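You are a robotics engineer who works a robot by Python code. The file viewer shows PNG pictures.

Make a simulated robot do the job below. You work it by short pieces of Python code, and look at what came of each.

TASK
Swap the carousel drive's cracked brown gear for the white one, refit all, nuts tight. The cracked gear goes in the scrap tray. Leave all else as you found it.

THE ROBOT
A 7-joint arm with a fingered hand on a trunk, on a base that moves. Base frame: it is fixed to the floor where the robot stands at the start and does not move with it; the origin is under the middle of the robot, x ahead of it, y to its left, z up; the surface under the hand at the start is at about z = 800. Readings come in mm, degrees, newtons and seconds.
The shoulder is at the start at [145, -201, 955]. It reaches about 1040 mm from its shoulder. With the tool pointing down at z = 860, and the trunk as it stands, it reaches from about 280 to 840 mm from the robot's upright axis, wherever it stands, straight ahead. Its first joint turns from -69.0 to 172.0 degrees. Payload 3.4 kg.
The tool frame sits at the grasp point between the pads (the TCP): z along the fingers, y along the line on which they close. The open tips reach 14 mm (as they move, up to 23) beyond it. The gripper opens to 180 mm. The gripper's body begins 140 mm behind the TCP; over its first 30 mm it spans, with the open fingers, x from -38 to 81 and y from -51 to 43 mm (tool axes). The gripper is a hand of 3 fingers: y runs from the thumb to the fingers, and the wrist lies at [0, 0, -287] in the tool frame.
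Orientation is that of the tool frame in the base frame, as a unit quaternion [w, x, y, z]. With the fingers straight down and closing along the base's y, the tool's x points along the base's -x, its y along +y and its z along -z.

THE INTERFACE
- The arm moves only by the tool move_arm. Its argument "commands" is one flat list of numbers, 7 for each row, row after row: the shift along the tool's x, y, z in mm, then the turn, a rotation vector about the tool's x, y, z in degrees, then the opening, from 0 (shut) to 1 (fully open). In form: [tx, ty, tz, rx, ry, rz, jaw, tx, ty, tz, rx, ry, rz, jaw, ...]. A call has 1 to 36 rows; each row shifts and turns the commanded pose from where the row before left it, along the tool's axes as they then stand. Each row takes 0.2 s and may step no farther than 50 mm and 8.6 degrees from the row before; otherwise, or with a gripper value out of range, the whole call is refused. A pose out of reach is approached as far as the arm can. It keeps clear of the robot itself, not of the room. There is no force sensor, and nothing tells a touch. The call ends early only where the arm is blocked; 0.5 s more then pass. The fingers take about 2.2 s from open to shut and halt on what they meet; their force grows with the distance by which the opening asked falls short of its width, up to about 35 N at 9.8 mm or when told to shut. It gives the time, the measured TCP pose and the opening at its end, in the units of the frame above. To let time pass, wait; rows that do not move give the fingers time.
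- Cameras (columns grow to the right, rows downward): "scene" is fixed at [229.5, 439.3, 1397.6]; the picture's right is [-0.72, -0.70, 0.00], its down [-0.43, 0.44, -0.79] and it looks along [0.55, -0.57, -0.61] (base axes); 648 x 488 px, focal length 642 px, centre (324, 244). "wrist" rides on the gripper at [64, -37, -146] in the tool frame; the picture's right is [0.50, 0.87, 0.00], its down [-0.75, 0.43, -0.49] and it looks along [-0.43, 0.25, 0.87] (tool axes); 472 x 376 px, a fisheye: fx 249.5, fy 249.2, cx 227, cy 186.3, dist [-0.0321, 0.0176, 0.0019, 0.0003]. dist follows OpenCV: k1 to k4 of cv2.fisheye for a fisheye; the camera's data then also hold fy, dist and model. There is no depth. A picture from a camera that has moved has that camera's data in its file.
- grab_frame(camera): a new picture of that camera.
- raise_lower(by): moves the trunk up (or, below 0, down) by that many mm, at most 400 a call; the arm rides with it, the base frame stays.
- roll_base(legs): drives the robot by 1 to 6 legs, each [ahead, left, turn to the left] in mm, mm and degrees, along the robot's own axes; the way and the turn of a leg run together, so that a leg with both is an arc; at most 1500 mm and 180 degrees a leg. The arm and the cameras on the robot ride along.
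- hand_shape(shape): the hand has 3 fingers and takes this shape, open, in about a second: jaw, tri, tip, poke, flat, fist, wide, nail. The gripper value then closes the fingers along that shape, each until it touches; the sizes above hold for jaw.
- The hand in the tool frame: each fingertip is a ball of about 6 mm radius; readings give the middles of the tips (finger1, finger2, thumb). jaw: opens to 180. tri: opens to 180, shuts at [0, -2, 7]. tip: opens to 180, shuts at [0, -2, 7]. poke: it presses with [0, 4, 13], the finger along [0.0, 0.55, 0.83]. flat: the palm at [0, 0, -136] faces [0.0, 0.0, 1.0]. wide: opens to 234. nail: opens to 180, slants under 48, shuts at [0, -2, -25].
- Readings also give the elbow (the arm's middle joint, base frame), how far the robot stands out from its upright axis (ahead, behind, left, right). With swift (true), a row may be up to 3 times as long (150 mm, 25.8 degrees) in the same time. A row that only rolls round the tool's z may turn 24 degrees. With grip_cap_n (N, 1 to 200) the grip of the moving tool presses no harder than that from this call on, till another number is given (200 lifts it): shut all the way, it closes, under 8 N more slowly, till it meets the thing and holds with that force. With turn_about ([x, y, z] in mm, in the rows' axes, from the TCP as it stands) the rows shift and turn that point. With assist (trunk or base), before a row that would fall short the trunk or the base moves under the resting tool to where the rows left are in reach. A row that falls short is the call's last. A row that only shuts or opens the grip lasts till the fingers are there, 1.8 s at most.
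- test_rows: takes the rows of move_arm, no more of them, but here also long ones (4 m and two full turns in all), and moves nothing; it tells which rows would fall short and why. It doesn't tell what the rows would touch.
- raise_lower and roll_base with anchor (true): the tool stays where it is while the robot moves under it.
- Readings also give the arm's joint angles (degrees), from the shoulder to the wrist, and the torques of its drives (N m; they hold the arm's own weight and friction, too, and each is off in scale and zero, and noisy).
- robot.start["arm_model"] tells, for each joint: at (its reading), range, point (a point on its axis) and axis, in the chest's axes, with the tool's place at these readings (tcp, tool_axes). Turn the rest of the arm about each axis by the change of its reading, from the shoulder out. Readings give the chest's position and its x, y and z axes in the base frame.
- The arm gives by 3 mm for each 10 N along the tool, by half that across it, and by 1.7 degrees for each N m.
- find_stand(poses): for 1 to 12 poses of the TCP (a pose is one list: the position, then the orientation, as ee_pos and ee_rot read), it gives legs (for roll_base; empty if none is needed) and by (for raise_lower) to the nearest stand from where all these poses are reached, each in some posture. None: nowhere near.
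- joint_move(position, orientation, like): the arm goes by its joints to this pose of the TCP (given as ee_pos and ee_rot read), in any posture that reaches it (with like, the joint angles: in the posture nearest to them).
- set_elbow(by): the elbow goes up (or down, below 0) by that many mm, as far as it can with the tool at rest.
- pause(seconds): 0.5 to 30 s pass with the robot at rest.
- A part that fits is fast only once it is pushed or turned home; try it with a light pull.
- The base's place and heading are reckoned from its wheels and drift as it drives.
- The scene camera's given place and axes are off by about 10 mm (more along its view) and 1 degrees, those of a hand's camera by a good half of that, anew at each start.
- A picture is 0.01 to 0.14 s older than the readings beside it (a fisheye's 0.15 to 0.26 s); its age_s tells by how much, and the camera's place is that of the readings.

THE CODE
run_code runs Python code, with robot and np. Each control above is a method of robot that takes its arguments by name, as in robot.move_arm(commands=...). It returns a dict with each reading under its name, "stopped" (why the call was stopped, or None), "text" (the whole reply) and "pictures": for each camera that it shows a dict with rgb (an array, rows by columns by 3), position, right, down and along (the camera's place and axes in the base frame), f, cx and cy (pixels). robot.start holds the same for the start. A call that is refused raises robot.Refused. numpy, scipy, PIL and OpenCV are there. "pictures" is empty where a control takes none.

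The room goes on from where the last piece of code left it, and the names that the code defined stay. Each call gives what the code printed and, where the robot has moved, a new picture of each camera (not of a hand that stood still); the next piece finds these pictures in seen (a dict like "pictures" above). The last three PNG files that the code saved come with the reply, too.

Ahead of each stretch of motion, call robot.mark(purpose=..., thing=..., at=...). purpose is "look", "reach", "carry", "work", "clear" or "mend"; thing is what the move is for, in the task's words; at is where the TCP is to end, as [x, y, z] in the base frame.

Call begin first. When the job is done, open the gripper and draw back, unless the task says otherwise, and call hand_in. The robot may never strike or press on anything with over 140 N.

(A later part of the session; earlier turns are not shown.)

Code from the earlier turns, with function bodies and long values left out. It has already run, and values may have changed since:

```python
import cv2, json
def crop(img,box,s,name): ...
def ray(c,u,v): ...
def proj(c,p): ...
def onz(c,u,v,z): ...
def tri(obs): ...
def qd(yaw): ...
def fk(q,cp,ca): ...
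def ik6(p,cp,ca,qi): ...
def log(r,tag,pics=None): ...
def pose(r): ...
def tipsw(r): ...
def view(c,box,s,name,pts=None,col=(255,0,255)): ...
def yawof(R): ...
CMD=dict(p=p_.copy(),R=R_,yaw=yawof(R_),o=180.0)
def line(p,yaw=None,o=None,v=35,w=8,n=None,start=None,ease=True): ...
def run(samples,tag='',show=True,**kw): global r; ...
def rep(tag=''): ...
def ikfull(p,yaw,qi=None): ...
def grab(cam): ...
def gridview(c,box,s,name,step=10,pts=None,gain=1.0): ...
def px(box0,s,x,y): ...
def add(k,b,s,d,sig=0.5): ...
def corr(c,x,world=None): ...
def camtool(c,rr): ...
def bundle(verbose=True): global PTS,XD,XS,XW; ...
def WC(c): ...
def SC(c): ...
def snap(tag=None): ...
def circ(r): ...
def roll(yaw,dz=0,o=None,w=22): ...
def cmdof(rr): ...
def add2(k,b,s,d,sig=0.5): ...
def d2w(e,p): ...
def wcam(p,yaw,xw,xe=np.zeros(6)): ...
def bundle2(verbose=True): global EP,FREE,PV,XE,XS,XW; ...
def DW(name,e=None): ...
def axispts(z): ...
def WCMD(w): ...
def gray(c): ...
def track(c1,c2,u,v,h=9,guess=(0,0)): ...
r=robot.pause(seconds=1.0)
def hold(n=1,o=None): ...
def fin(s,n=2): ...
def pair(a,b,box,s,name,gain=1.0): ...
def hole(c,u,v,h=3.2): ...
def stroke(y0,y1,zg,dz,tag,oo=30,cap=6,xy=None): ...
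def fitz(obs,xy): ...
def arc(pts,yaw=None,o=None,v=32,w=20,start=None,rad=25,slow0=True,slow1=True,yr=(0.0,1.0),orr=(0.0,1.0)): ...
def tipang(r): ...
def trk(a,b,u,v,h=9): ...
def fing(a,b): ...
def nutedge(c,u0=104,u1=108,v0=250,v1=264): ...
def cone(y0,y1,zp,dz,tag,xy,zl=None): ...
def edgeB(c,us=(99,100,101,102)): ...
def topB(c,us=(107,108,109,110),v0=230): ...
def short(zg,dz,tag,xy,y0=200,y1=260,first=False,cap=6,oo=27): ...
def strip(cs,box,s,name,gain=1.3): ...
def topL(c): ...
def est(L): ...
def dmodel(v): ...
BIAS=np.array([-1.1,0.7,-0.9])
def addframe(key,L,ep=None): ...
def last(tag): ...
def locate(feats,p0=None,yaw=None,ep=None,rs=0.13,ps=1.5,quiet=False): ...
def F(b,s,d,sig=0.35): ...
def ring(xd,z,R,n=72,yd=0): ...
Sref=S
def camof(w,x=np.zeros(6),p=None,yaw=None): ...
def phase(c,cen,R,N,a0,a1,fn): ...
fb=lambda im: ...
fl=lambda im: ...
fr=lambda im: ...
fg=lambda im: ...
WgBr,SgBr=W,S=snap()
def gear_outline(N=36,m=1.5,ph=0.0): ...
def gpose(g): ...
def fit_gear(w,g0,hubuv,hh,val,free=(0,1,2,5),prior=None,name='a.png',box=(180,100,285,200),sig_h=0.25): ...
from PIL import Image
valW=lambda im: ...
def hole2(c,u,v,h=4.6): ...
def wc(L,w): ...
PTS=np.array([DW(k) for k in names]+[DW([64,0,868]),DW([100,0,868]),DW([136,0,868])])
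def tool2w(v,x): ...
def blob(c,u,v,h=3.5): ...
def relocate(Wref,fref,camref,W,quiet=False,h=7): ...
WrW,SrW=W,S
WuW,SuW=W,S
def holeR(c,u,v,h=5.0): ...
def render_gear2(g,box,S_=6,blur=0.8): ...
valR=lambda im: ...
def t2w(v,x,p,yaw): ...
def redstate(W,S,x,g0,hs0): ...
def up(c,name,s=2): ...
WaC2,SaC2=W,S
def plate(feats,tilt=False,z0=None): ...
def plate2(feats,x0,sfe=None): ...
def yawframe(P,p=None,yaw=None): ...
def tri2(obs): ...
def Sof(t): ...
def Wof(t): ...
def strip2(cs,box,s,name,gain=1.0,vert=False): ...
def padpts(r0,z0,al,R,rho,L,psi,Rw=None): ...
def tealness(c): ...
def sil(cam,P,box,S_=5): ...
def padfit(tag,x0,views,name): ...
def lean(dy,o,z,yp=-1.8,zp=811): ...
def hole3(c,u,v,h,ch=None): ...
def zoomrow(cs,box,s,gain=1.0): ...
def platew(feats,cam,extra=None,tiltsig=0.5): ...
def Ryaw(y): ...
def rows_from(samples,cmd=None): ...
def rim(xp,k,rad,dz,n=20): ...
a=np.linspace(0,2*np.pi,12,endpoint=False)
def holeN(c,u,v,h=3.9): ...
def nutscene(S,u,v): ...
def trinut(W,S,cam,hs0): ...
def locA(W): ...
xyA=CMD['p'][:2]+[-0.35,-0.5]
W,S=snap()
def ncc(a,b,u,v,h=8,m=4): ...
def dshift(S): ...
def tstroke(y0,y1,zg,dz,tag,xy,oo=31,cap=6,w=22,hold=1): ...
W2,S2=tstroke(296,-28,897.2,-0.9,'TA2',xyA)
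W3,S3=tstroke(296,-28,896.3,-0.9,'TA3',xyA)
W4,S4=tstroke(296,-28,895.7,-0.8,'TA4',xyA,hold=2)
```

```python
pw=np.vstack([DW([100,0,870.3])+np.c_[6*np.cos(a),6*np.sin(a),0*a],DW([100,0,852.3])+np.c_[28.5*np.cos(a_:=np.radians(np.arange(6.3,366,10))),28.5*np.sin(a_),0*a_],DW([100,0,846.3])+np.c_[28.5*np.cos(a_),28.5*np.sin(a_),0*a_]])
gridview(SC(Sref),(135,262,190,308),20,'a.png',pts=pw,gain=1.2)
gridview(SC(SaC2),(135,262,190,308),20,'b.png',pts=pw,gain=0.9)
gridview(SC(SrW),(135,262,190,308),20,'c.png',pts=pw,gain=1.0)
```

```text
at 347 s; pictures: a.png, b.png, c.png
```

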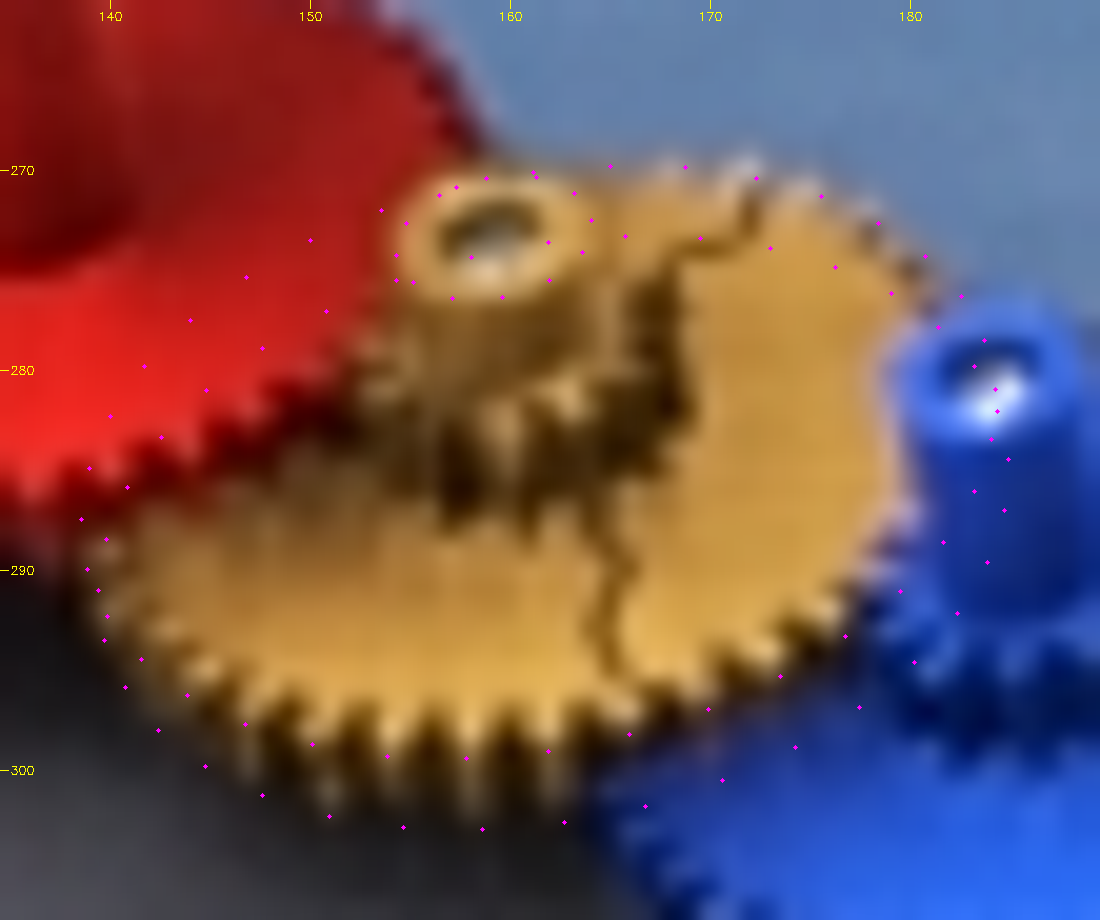

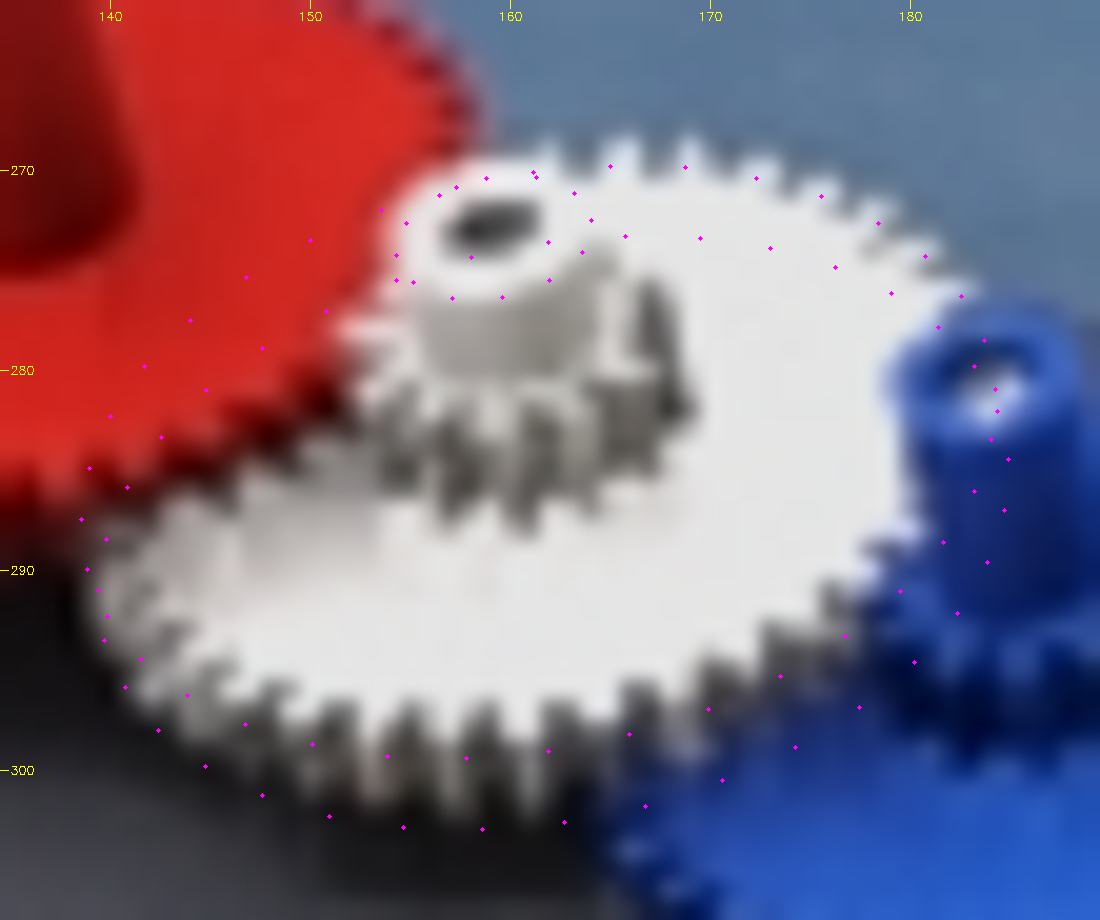

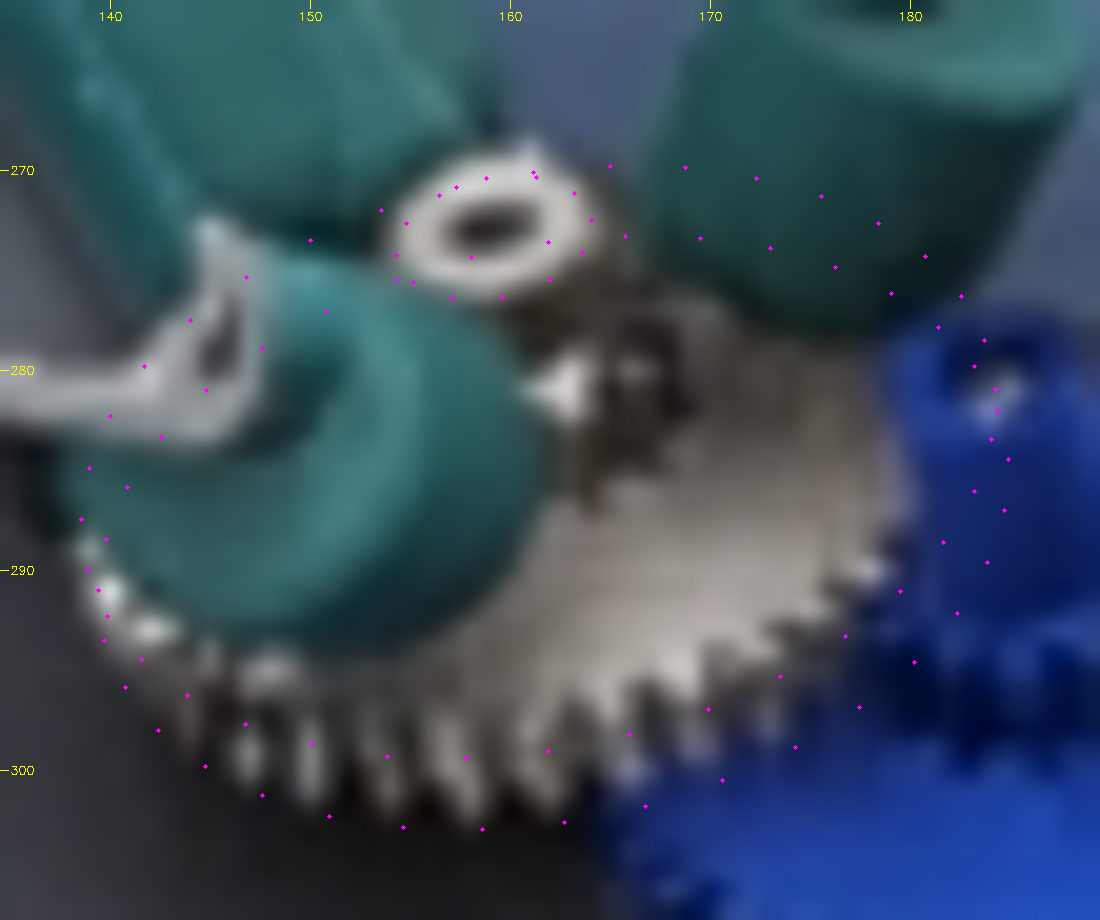

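```python
cs=[Sref,Sof('aboveBr'),SgBr,Sof('seatW'),SrW,SuW,Sof('seatR'),SaC2]
ims=[]
for c in cs:
    im=np.asarray(c['rgb'],float)[264:292,149:171]; im=np.clip(im*min(2.0,235/np.percentile(im,97)),0,255).astype(np.uint8)
    im=np.array(Image.fromarray(im).resize((22*17,28*17),Image.BICUBIC))
    for v in (270,273,276,287): y=int((v+0.5-264)*17); cv2.line(im,(0,y),(40,y),(255,0,255),1); cv2.line(im,(334,y),(374,y),(255,0,255),1); cv2.circle(im,(178,y),1,(255,0,255),-1)
    ims.append(im)
Image.fromarray(np.vstack([np.hstack(ims[:4]),np.hstack(ims[4:])])).save('a.png')
```

```text
at 347 s; pictures: a.png
```

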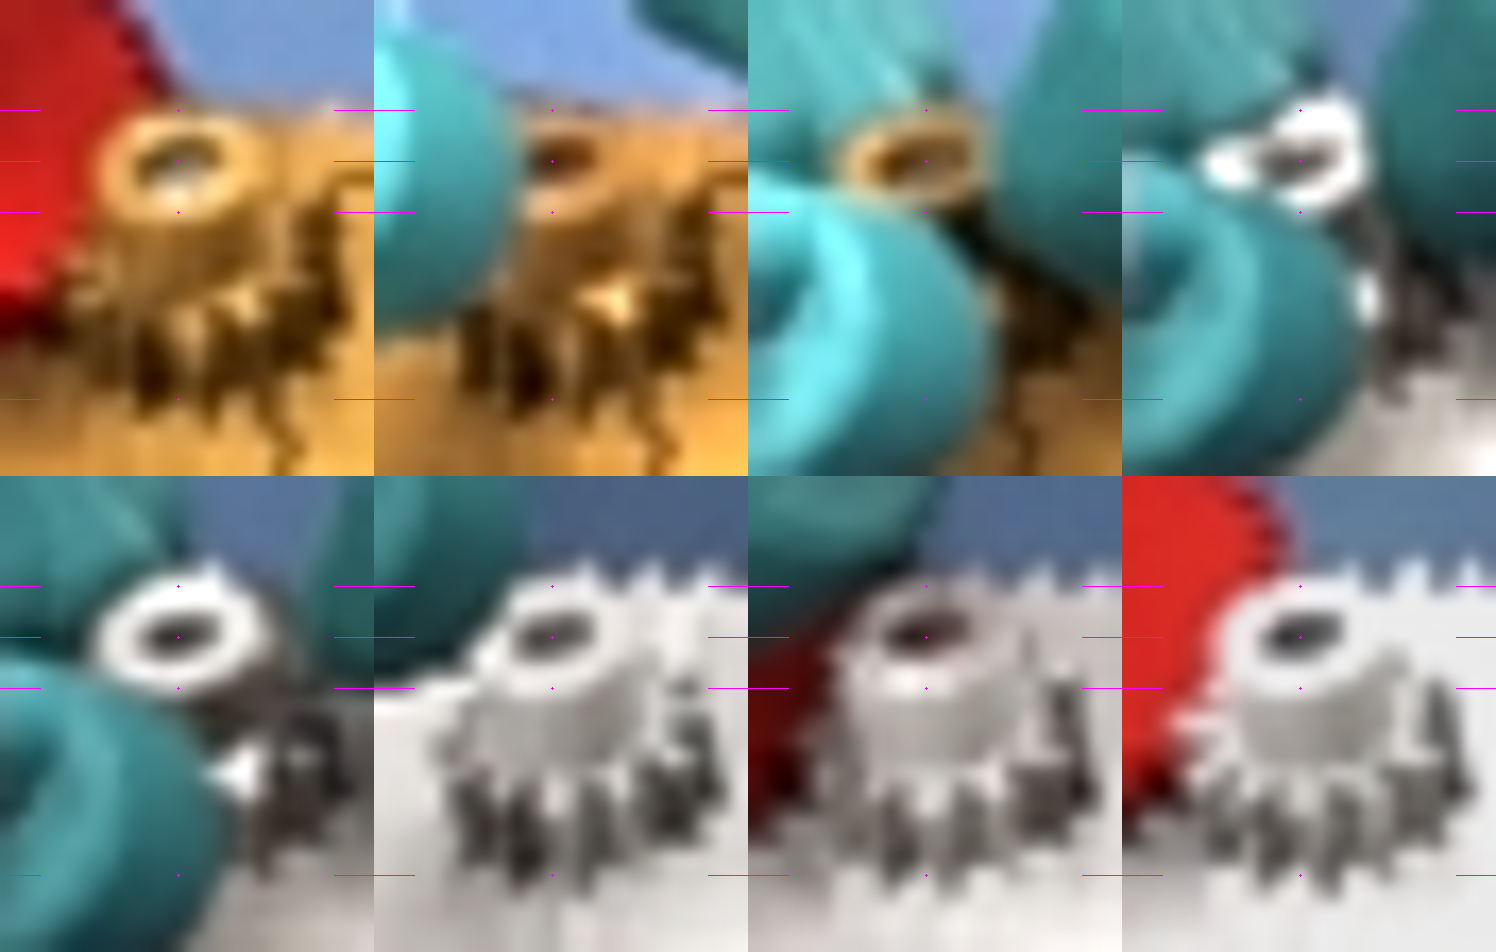

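```python
xyA=xyA+[-0.5,0.1]
W5,S5=tstroke(250,130,894.7,-0.3,'TA5',xyA,cap=9,w=15,hold=2); print(hole(S5,228,280.3))
strip2([S4,S5,Sof('gripA')],(210,260,250,300),12,'b.png',1.4)
strip2([W4,W5],(175,115,290,225),6,'a.png')
```

```text
TA5 t=354.1 pos=[715.5  99.4 894.1] err=[-2.14  0.32 -0.25] yaw=130.1/130.0 tilt=[-0.06, 0.15] open=22.0 j=[105.0, 40.1, -81.7, 89.4, -87.2, 100.8, 9.4]
   tq=[24.6, -1.82, 10.06, -0.16, 1.38, -0.25, 0.08] tips=[[14.7, 7.9, 6.8], [-12.9, 8.7, 7.5], [-0.6, -16.1, 7.2]]
   hole [232.35 169.18] lag [-1.7 -4.  -2.1] circ [ 0.66 -0.03 16.12] drive [[0.2, -0.2], [0.0, 0.0], [0.2, 0.2]]
[227.84 280.76]
at 354 s; pictures: scene, wrist, b.png, a.png
```

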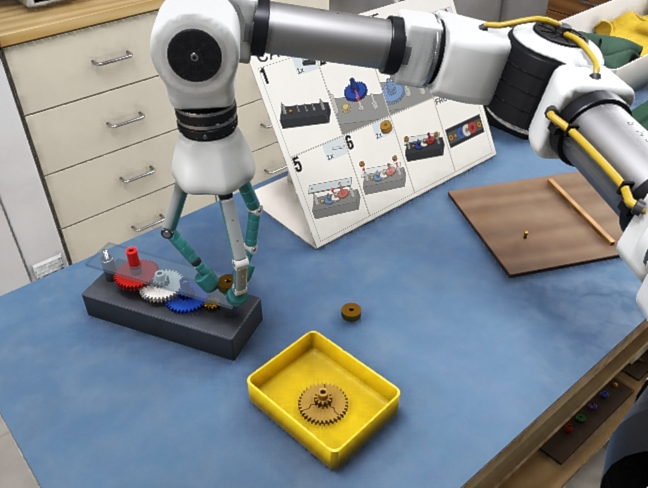

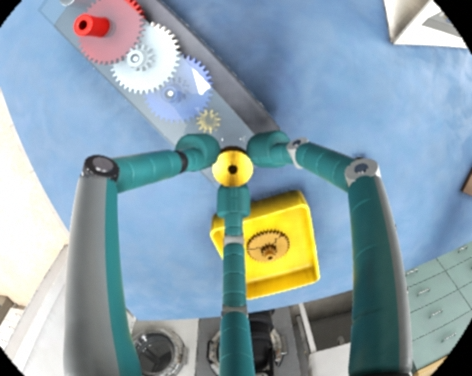

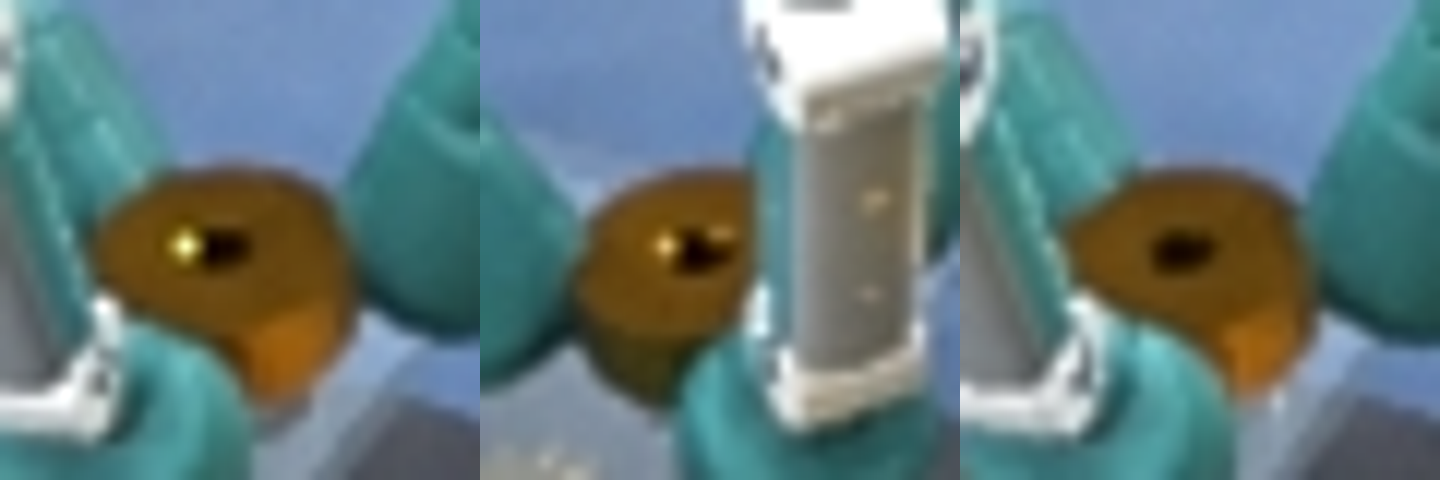

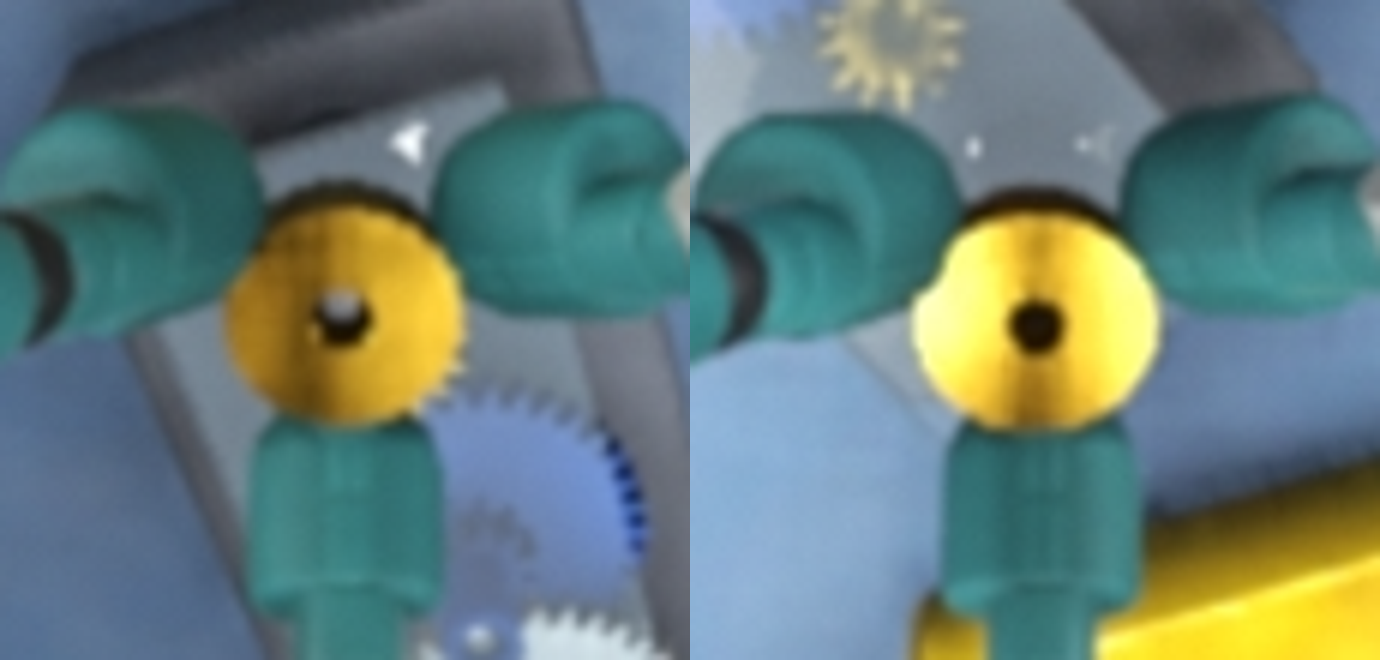

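```python
def tstep(dyaw,tag,cap,n=None,dz=0.0):
    run(fin(line(CMD['p']+[0,0,dz],CMD['yaw']+dyaw,0,n=n or int(np.ceil(abs(dyaw)/10)),ease=False),2),tag,grip_cap_n=cap)
    W,S=snap(); tp=np.array(r['fingertips']); az=(np.degrees(np.arctan2(tp[:,1],tp[:,0]))-[30,150,-90]+180)%360-180
    print('   hole',holeN(W,232,169),'lag',az.round(1),'circ',circ(r)[0],'drive',dshift(S)); return W,S
W6,S6=tstep(-35,'TA6',9)
strip2([W5,W6],(175,115,290,225),6,'a.png')
print('pads',[trk(W5,W6,u,v,7) for u,v in ((207,143),(258,143),(233,212))])
```

```text
TA6 t=355.4 pos=[715.3  99.7 893.9] err=[-2.34  0.62 -0.45] yaw=94.8/95.0 tilt=[0.0, 0.0] open=22.3 j=[105.0, 40.0, -81.6, 89.5, -87.4, 100.9, 44.9]
   tq=[24.0, -2.27, 10.51, -0.71, 1.22, -0.73, 0.05] tips=[[14.7, 7.9, 6.8], [-12.9, 7.8, 5.5], [-0.6, -16.1, 7.2]]
   hole [231.87 170.05] lag [-1.7 -1.2 -2.1] circ [ 0.93 -0.2  15.98] drive [[0.0, 0.0], [0.0, 0.0], [0.2, 0.2]]
pads [[43.97, -11.33], [-2.32, 3.04], [-5.17, 0.3]]
at 355 s; pictures: scene, wrist, a.png
```

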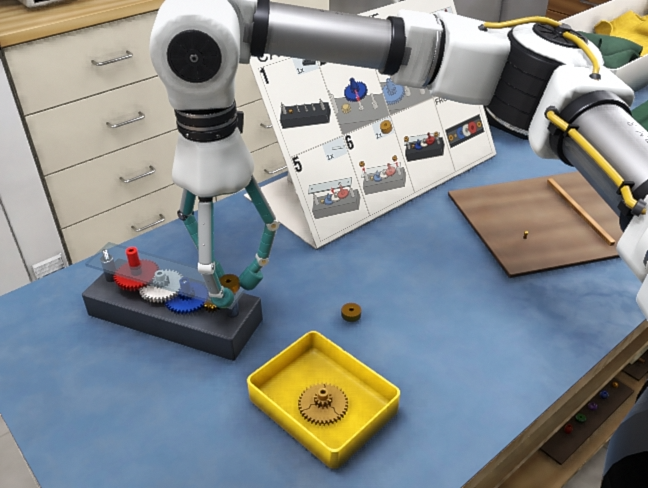

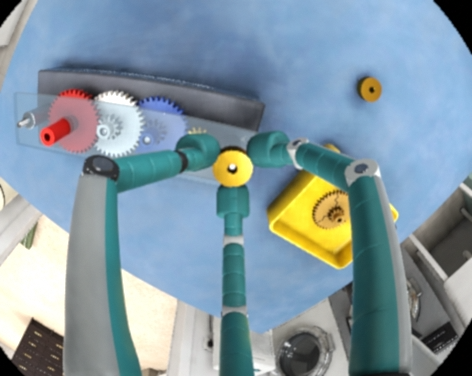

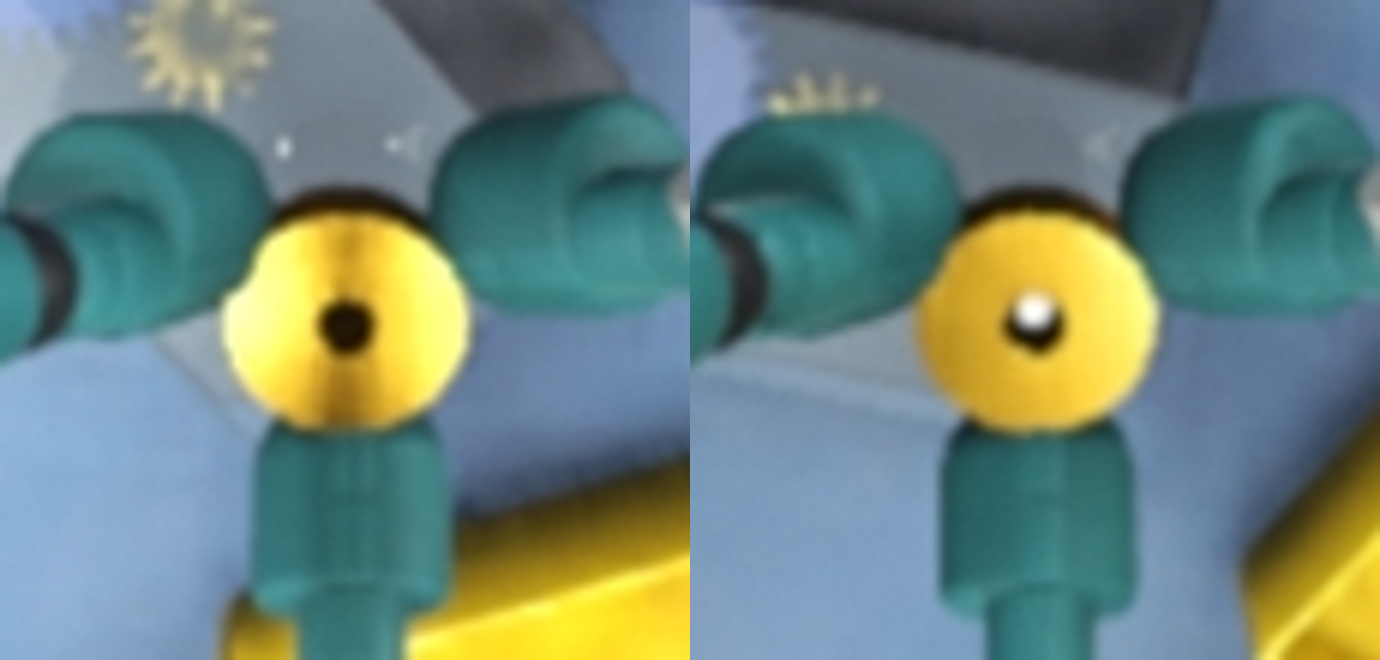

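```python
W7,S7=tstep(-45,'TA7',9)
strip2([W6,W7],(175,115,290,225),6,'a.png')
```

```text
TA7 t=357.1 pos=[715.5  99.7 894.7] err=[-2.14  0.62  0.35] yaw=50.2/50.0 tilt=[0.05, -0.1] open=22.1 j=[105.9, 40.1, -83.0, 89.5, -86.7, 100.2, 89.5]
   tq=[24.25, 0.42, 10.37, -1.48, 0.48, -0.26, 0.02] tips=[[14.7, 7.9, 6.8], [-14.3, 8.1, 7.6], [-0.8, -17.0, 7.2]]
   hole [231.59 168.91] lag [-1.7  0.5 -2.7] circ [ 0.14 -0.31 16.71] drive [[0.0, 0.0], [0.0, 0.0], [0.2, 0.2]]
at 357 s; pictures: scene, wrist, a.png
```

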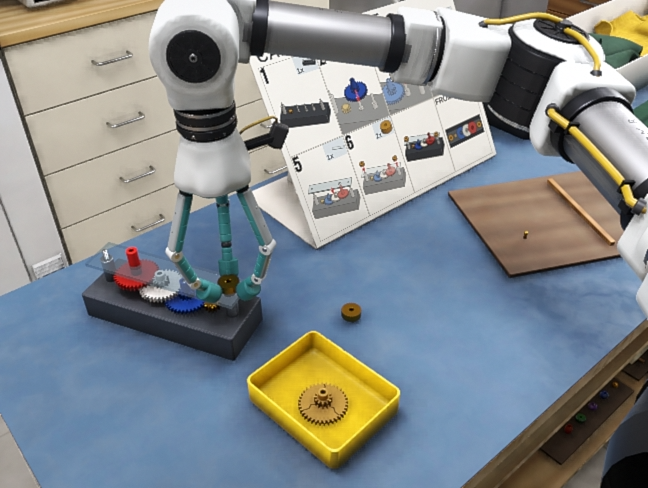

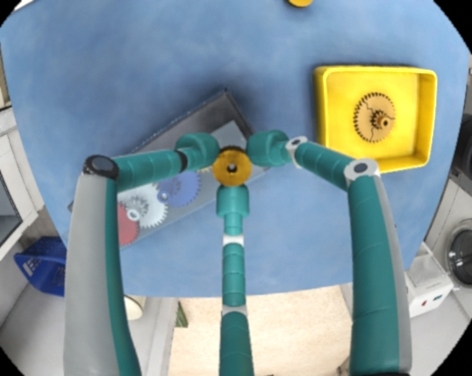

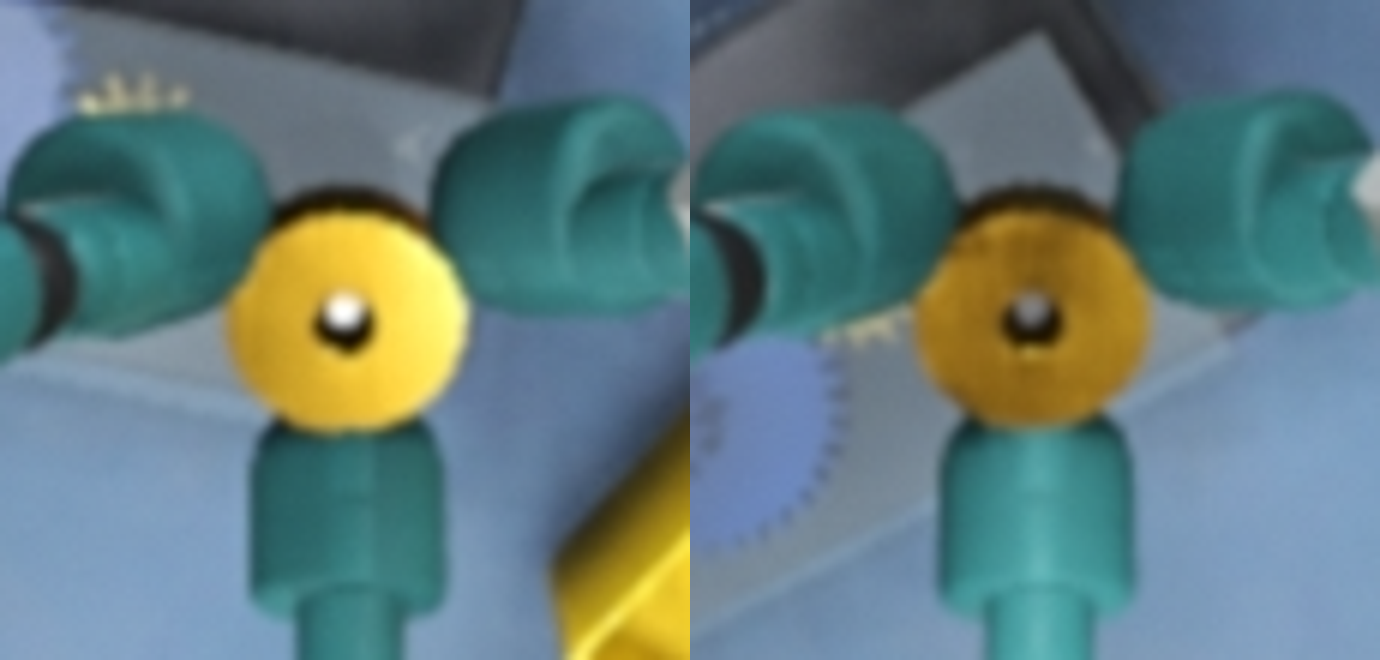

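```python
def nutedge(S,us=(226,227,228,229,230),v0=268,n=11):
    im=np.asarray(S['rgb'],float); out=[]
    for u in us:
        col=im[v0:v0+n,u,2]; hi=np.median(col[:3]); lo=col[-2:].mean(); out.append(v0-0.5+np.clip((col-lo)/(hi-lo),0,1).sum())
    return round(float(np.mean(out)),2)
print([(t,nutedge(Sof(t))) for t in ('mendA','gripA','TA1','TA2','TA3','TA4','TA6')])
W8,S8=tstep(-40,'TA8',9); print(nutedge(S8),hole(S8,228,280.5))
strip2([W7,W8],(175,115,290,225),6,'a.png')
strip2([S6,S8,Sof('gripA')],(210,260,250,300),12,'b.png',1.4)
```

```text
[('mendA', 273.69), ('gripA', 273.64), ('TA1', 272.1), ('TA2', 272.46), ('TA3', 273.0), ('TA4', 273.62), ('TA6', 273.84)]
TA8 t=358.5 pos=[716.4  99.1 894.7] err=[-1.24  0.02  0.35] yaw=10.2/10.0 tilt=[0.13, -0.22] open=22.2 j=[105.9, 40.1, -83.0, 89.5, -86.9, 100.2, 129.3]
   tq=[24.88, 1.14, 9.33, -1.07, 0.35, 0.74, 0.22] tips=[[14.3, 6.1, 6.8], [-11.7, 10.6, 6.4], [-0.2, -15.1, 6.8]]
   hole [232.31 169.23] lag [ -6.9 -12.2  -0.8] circ [-0.08  0.38 15.48] drive [[0.2, 0.0], [0.0, 0.0], [0.2, 0.2]]
273.96 [227.98 280.8 ]
at 358 s; pictures: scene, wrist, a.png, b.png
```

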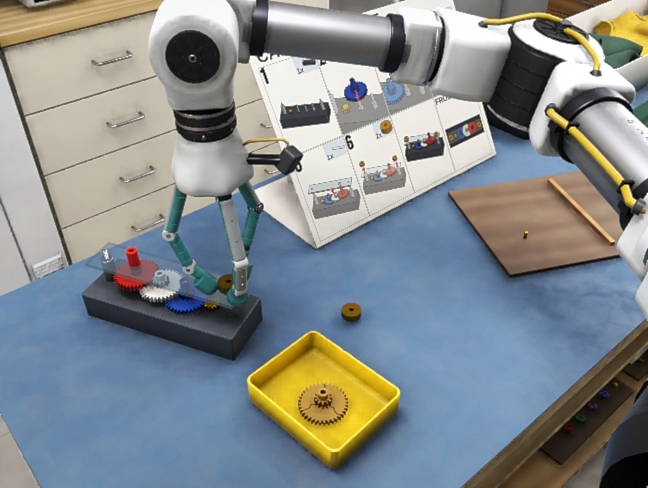

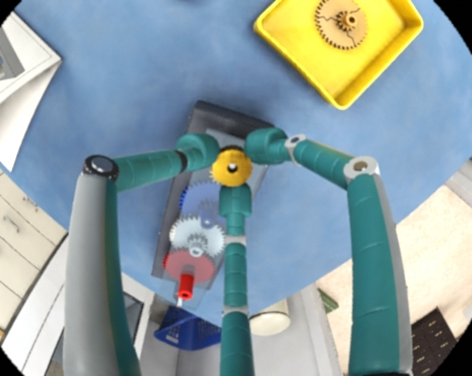

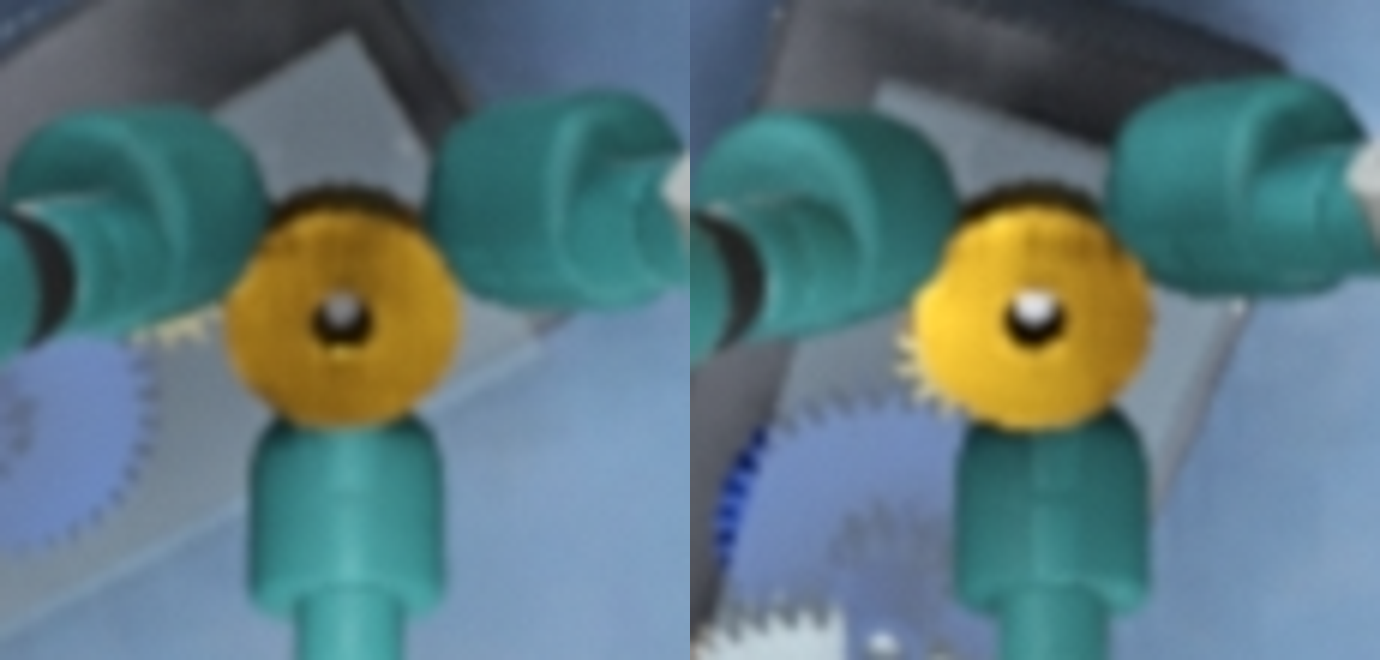

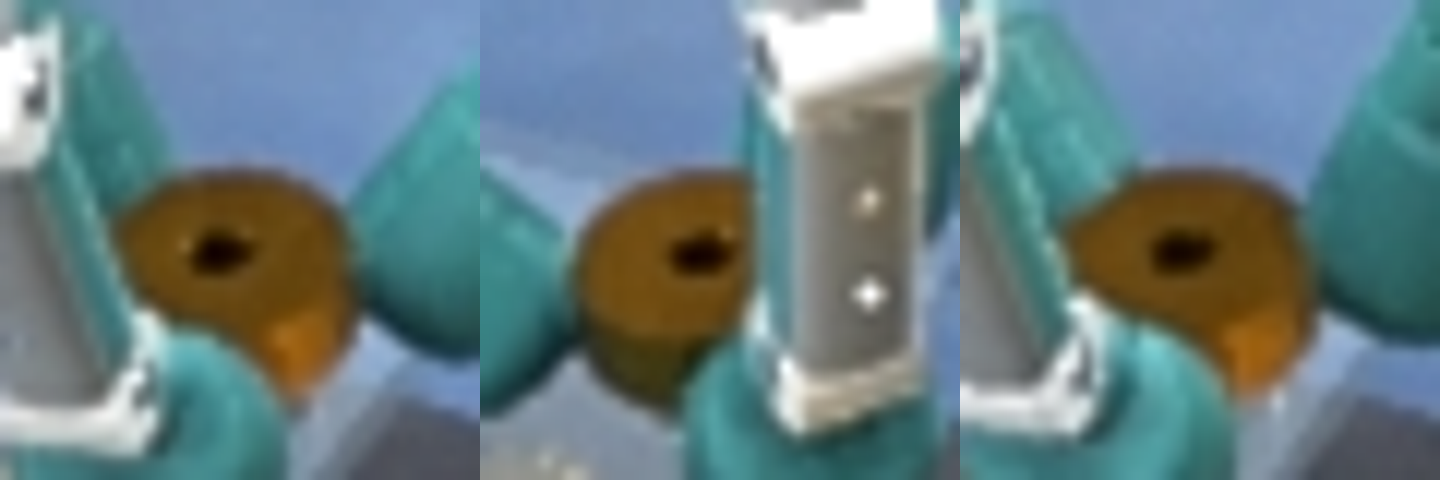

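```python
W9,S9=tstep(-14,'TA9',12,n=3); print(nutedge(S9),hole(S9,228,280.5))
strip2([W8,W9],(175,115,290,225),6,'a.png')
strip2([S8,S9],(210,260,250,300),16,'b.png',1.5)
```

```text
TA9 t=360.0 pos=[714.4  95.2 893. ] err=[-3.24 -3.88 -1.35] yaw=-4.2/-4.0 tilt=[-0.12, -0.11] open=18.6 j=[105.9, 40.3, -82.9, 89.4, -86.7, 100.5, 143.6]
   tq=[24.66, -5.09, 11.48, -0.91, 1.16, -2.69, 0.06] tips=[[14.0, 8.4, 7.5], [-8.1, -11.6, 1.2], [-0.3, -12.1, 5.3]]
   hole [228.22 166.17] lag [ 1.  85.1 -1.4] circ [-3.11  5.1  17.43] drive [[0.2, 0.0], [0.0, 0.0], [0.2, 0.2]]
code27:7: RuntimeWarning: invalid value encountered in scalar divide
  u,v=(w*xx).sum()/w.sum(),(w*yy).sum()/w.sum()
Traceback (most recent call last):
  File "code160", line 1, in <module>
    W9,S9=tstep(-14,'TA9',12,n=3); print(nutedge(S9),hole(S9,228,280.5))
                                                     ~~~~^^^^^^^^^^^^^^
  File "code27", line 5, in hole
    yy,xx=np.mgrid[int(v)-6:int(v)+8,int(u)-6:int(u)+8]; d=np.hypot((xx-u),(yy-v)/0.75); m=d<h+0.6
                   ~~~^^^
ValueError: cannot convert float NaN to integer
at 360 s; pictures: scene, wrist
```

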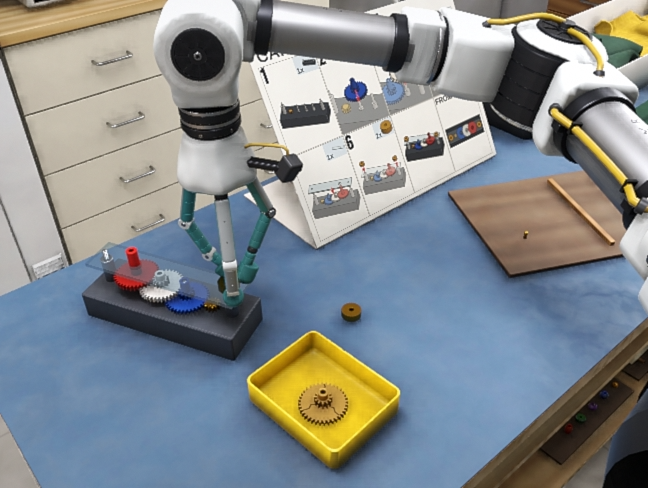

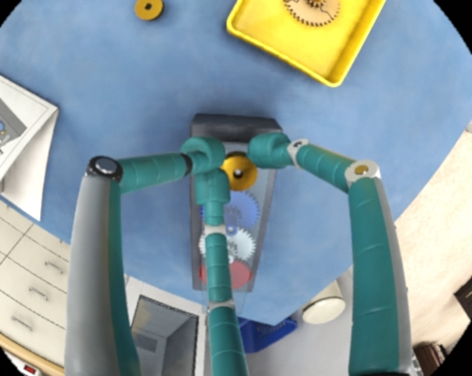

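```python
robot.mark(purpose='mend',thing='nut',at=CMD['p'].tolist())
run(fin([(CMD['p'].copy(),CMD['yaw'],34)],2),'openA')
W,S=snap(); print(dshift(S),nutedge(S),holeN(W,232,169))
strip2([W8,W],(175,115,290,225),6,'a.png')
strip2([S8,S,Sof('mendA')],(210,260,250,300),13,'b.png',1.5)
```

```text
openA t=361.6 pos=[715.5 100.4 894.5] err=[-2.14  1.32  0.15] yaw=-3.9/-4.0 tilt=[0.0, 0.11] open=33.6 j=[105.8, 40.2, -82.9, 89.4, -86.7, 100.2, 143.5]
   tq=[23.9, 0.27, 9.91, -0.68, 0.89, 0.05, -0.05] tips=[[20.0, 12.3, 8.1], [-19.6, 11.4, 6.5], [0.3, -22.5, 6.9]]
[[0.2, 0.0], [0.0, 0.0], [0.0, 0.2]] 271.06 [233.6  170.05]
at 362 s; pictures: scene, wrist, a.png, b.png
```

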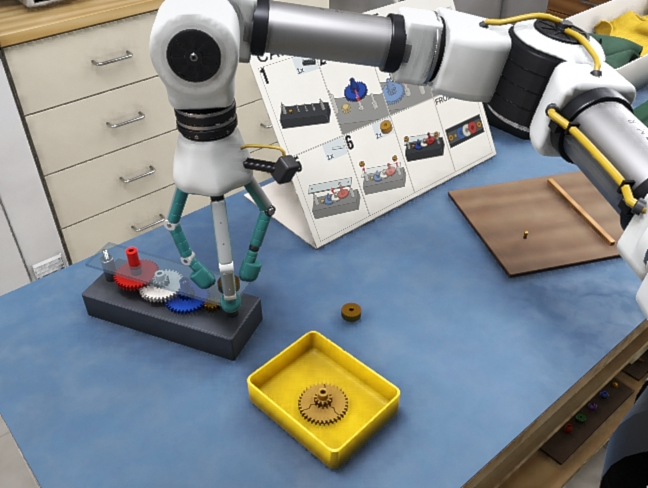

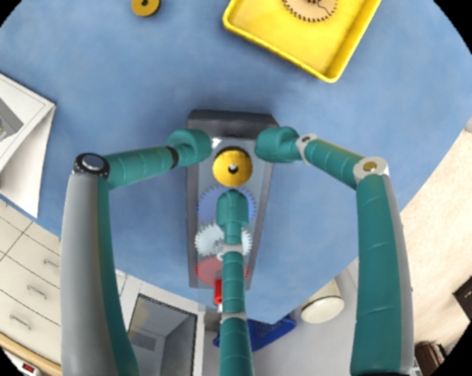

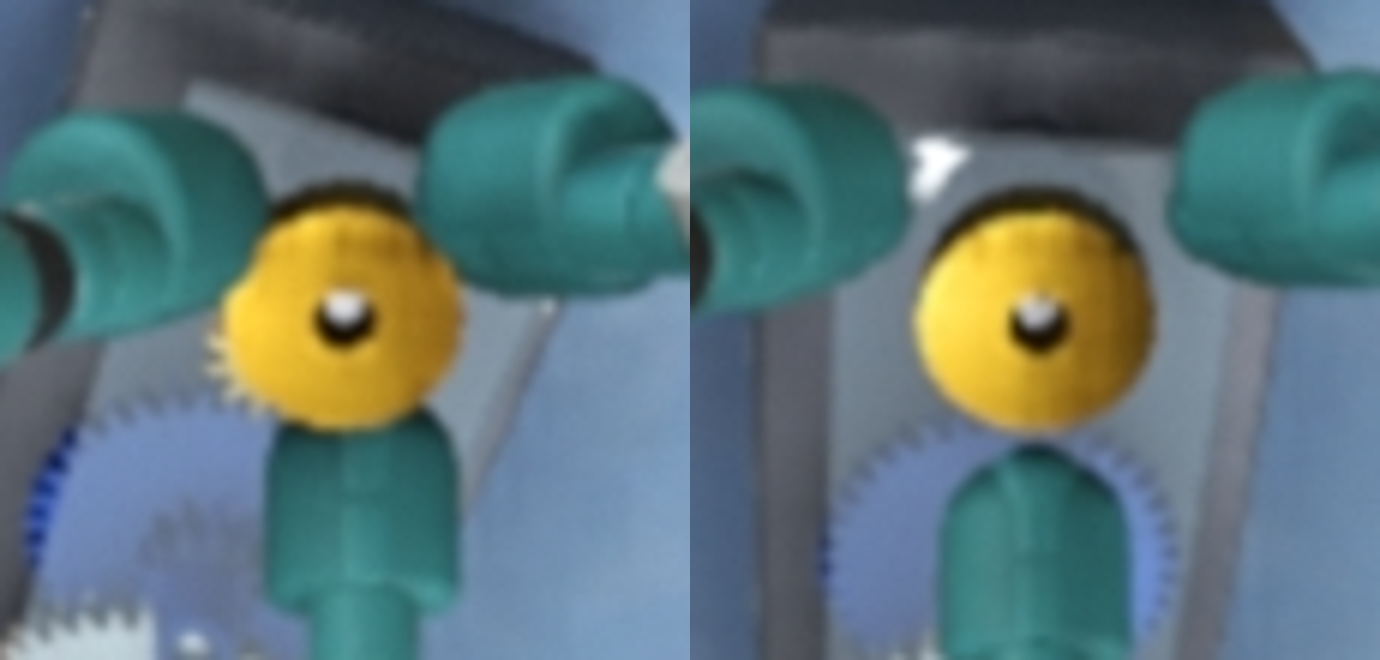

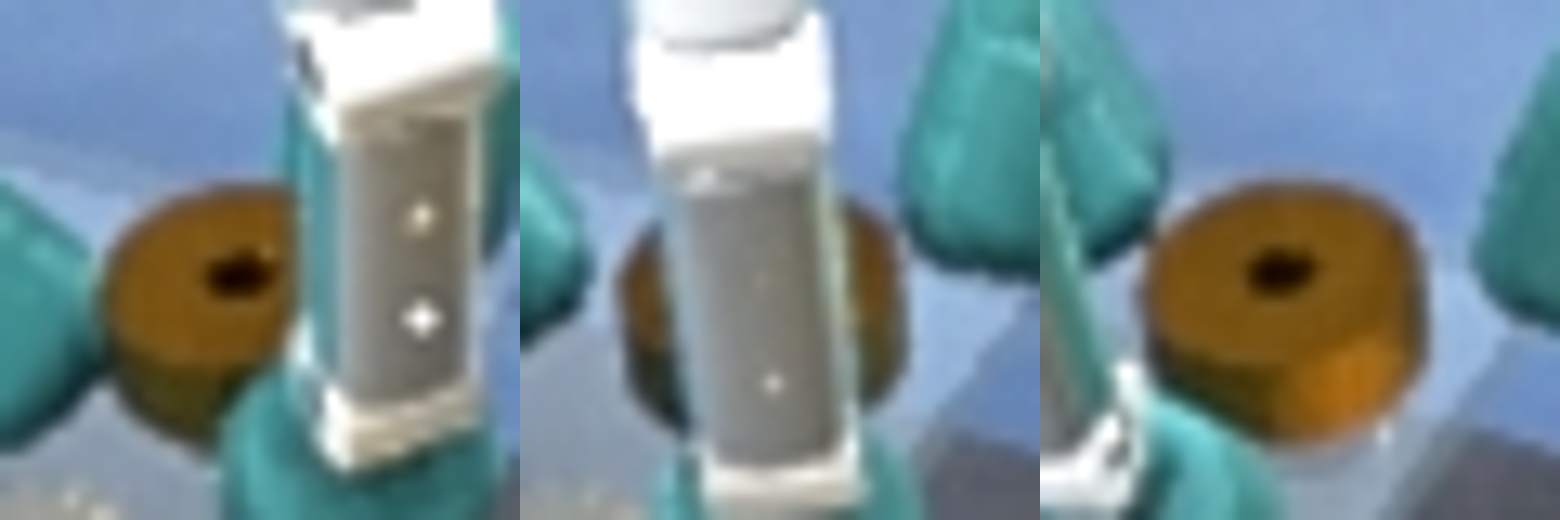

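```python
robot.mark(purpose='work',thing='nut',at=CMD['p'].tolist())
p=CMD['p'].copy()
s=line(p,58,31,n=3,ease=False)+[(p,58,0)]
run(fin(s,2),'regripA',grip_cap_n=9)
W10,S10=snap(); print(nutedge(S10),hole(S10,228,280.7),holeN(W10,232,169),circ(r))
W11,S11=tstep(-9,'TA10',9,n=3)
strip2([W10,W11],(175,115,290,225),6,'a.png')
strip2([S10,S11],(210,260,250,300),16,'b.png',1.5)
```

```text
regripA t=363.9 pos=[715.6 100.6 894.3] err=[-2.04  1.52 -0.05] yaw=58.1/58.0 tilt=[-0.04, -0.16] open=21.0 j=[105.5, 40.0, -82.4, 89.4, -87.2, 100.6, 81.6]
   tq=[24.4, -0.11, 10.37, -0.21, 1.27, 0.09, 0.03] tips=[[13.9, 8.4, 6.5], [-13.6, 9.0, 7.5], [0.3, -16.5, 7.0]]
273.91 [228.15 280.7 ] [232.73 169.65] (array([-0.04, -0.15, 16.36]), array([ 0.15, -0.04,  0.  ]))
TA10 t=365.0 pos=[715.8 100.7 894.1] err=[-1.84  1.62 -0.25] yaw=49.3/49.0 tilt=[0.1, 0.05] open=20.7 j=[105.3, 40.2, -82.3, 89.5, -87.1, 100.4, 90.1]
   tq=[23.78, 1.49, 9.51, -0.65, 0.83, 0.9, 0.14] tips=[[15.0, 6.9, 6.7], [-13.3, 9.5, 6.8], [0.3, -16.5, 7.0]]
   hole [232.96 168.88] lag [-5.3 -5.5  1. ] circ [ 0.09 -0.05 16.45] drive [[-0.2, 0.2], [0.0, 0.0], [0.2, 0.2]]
at 365 s; pictures: scene, wrist, a.png, b.png
```

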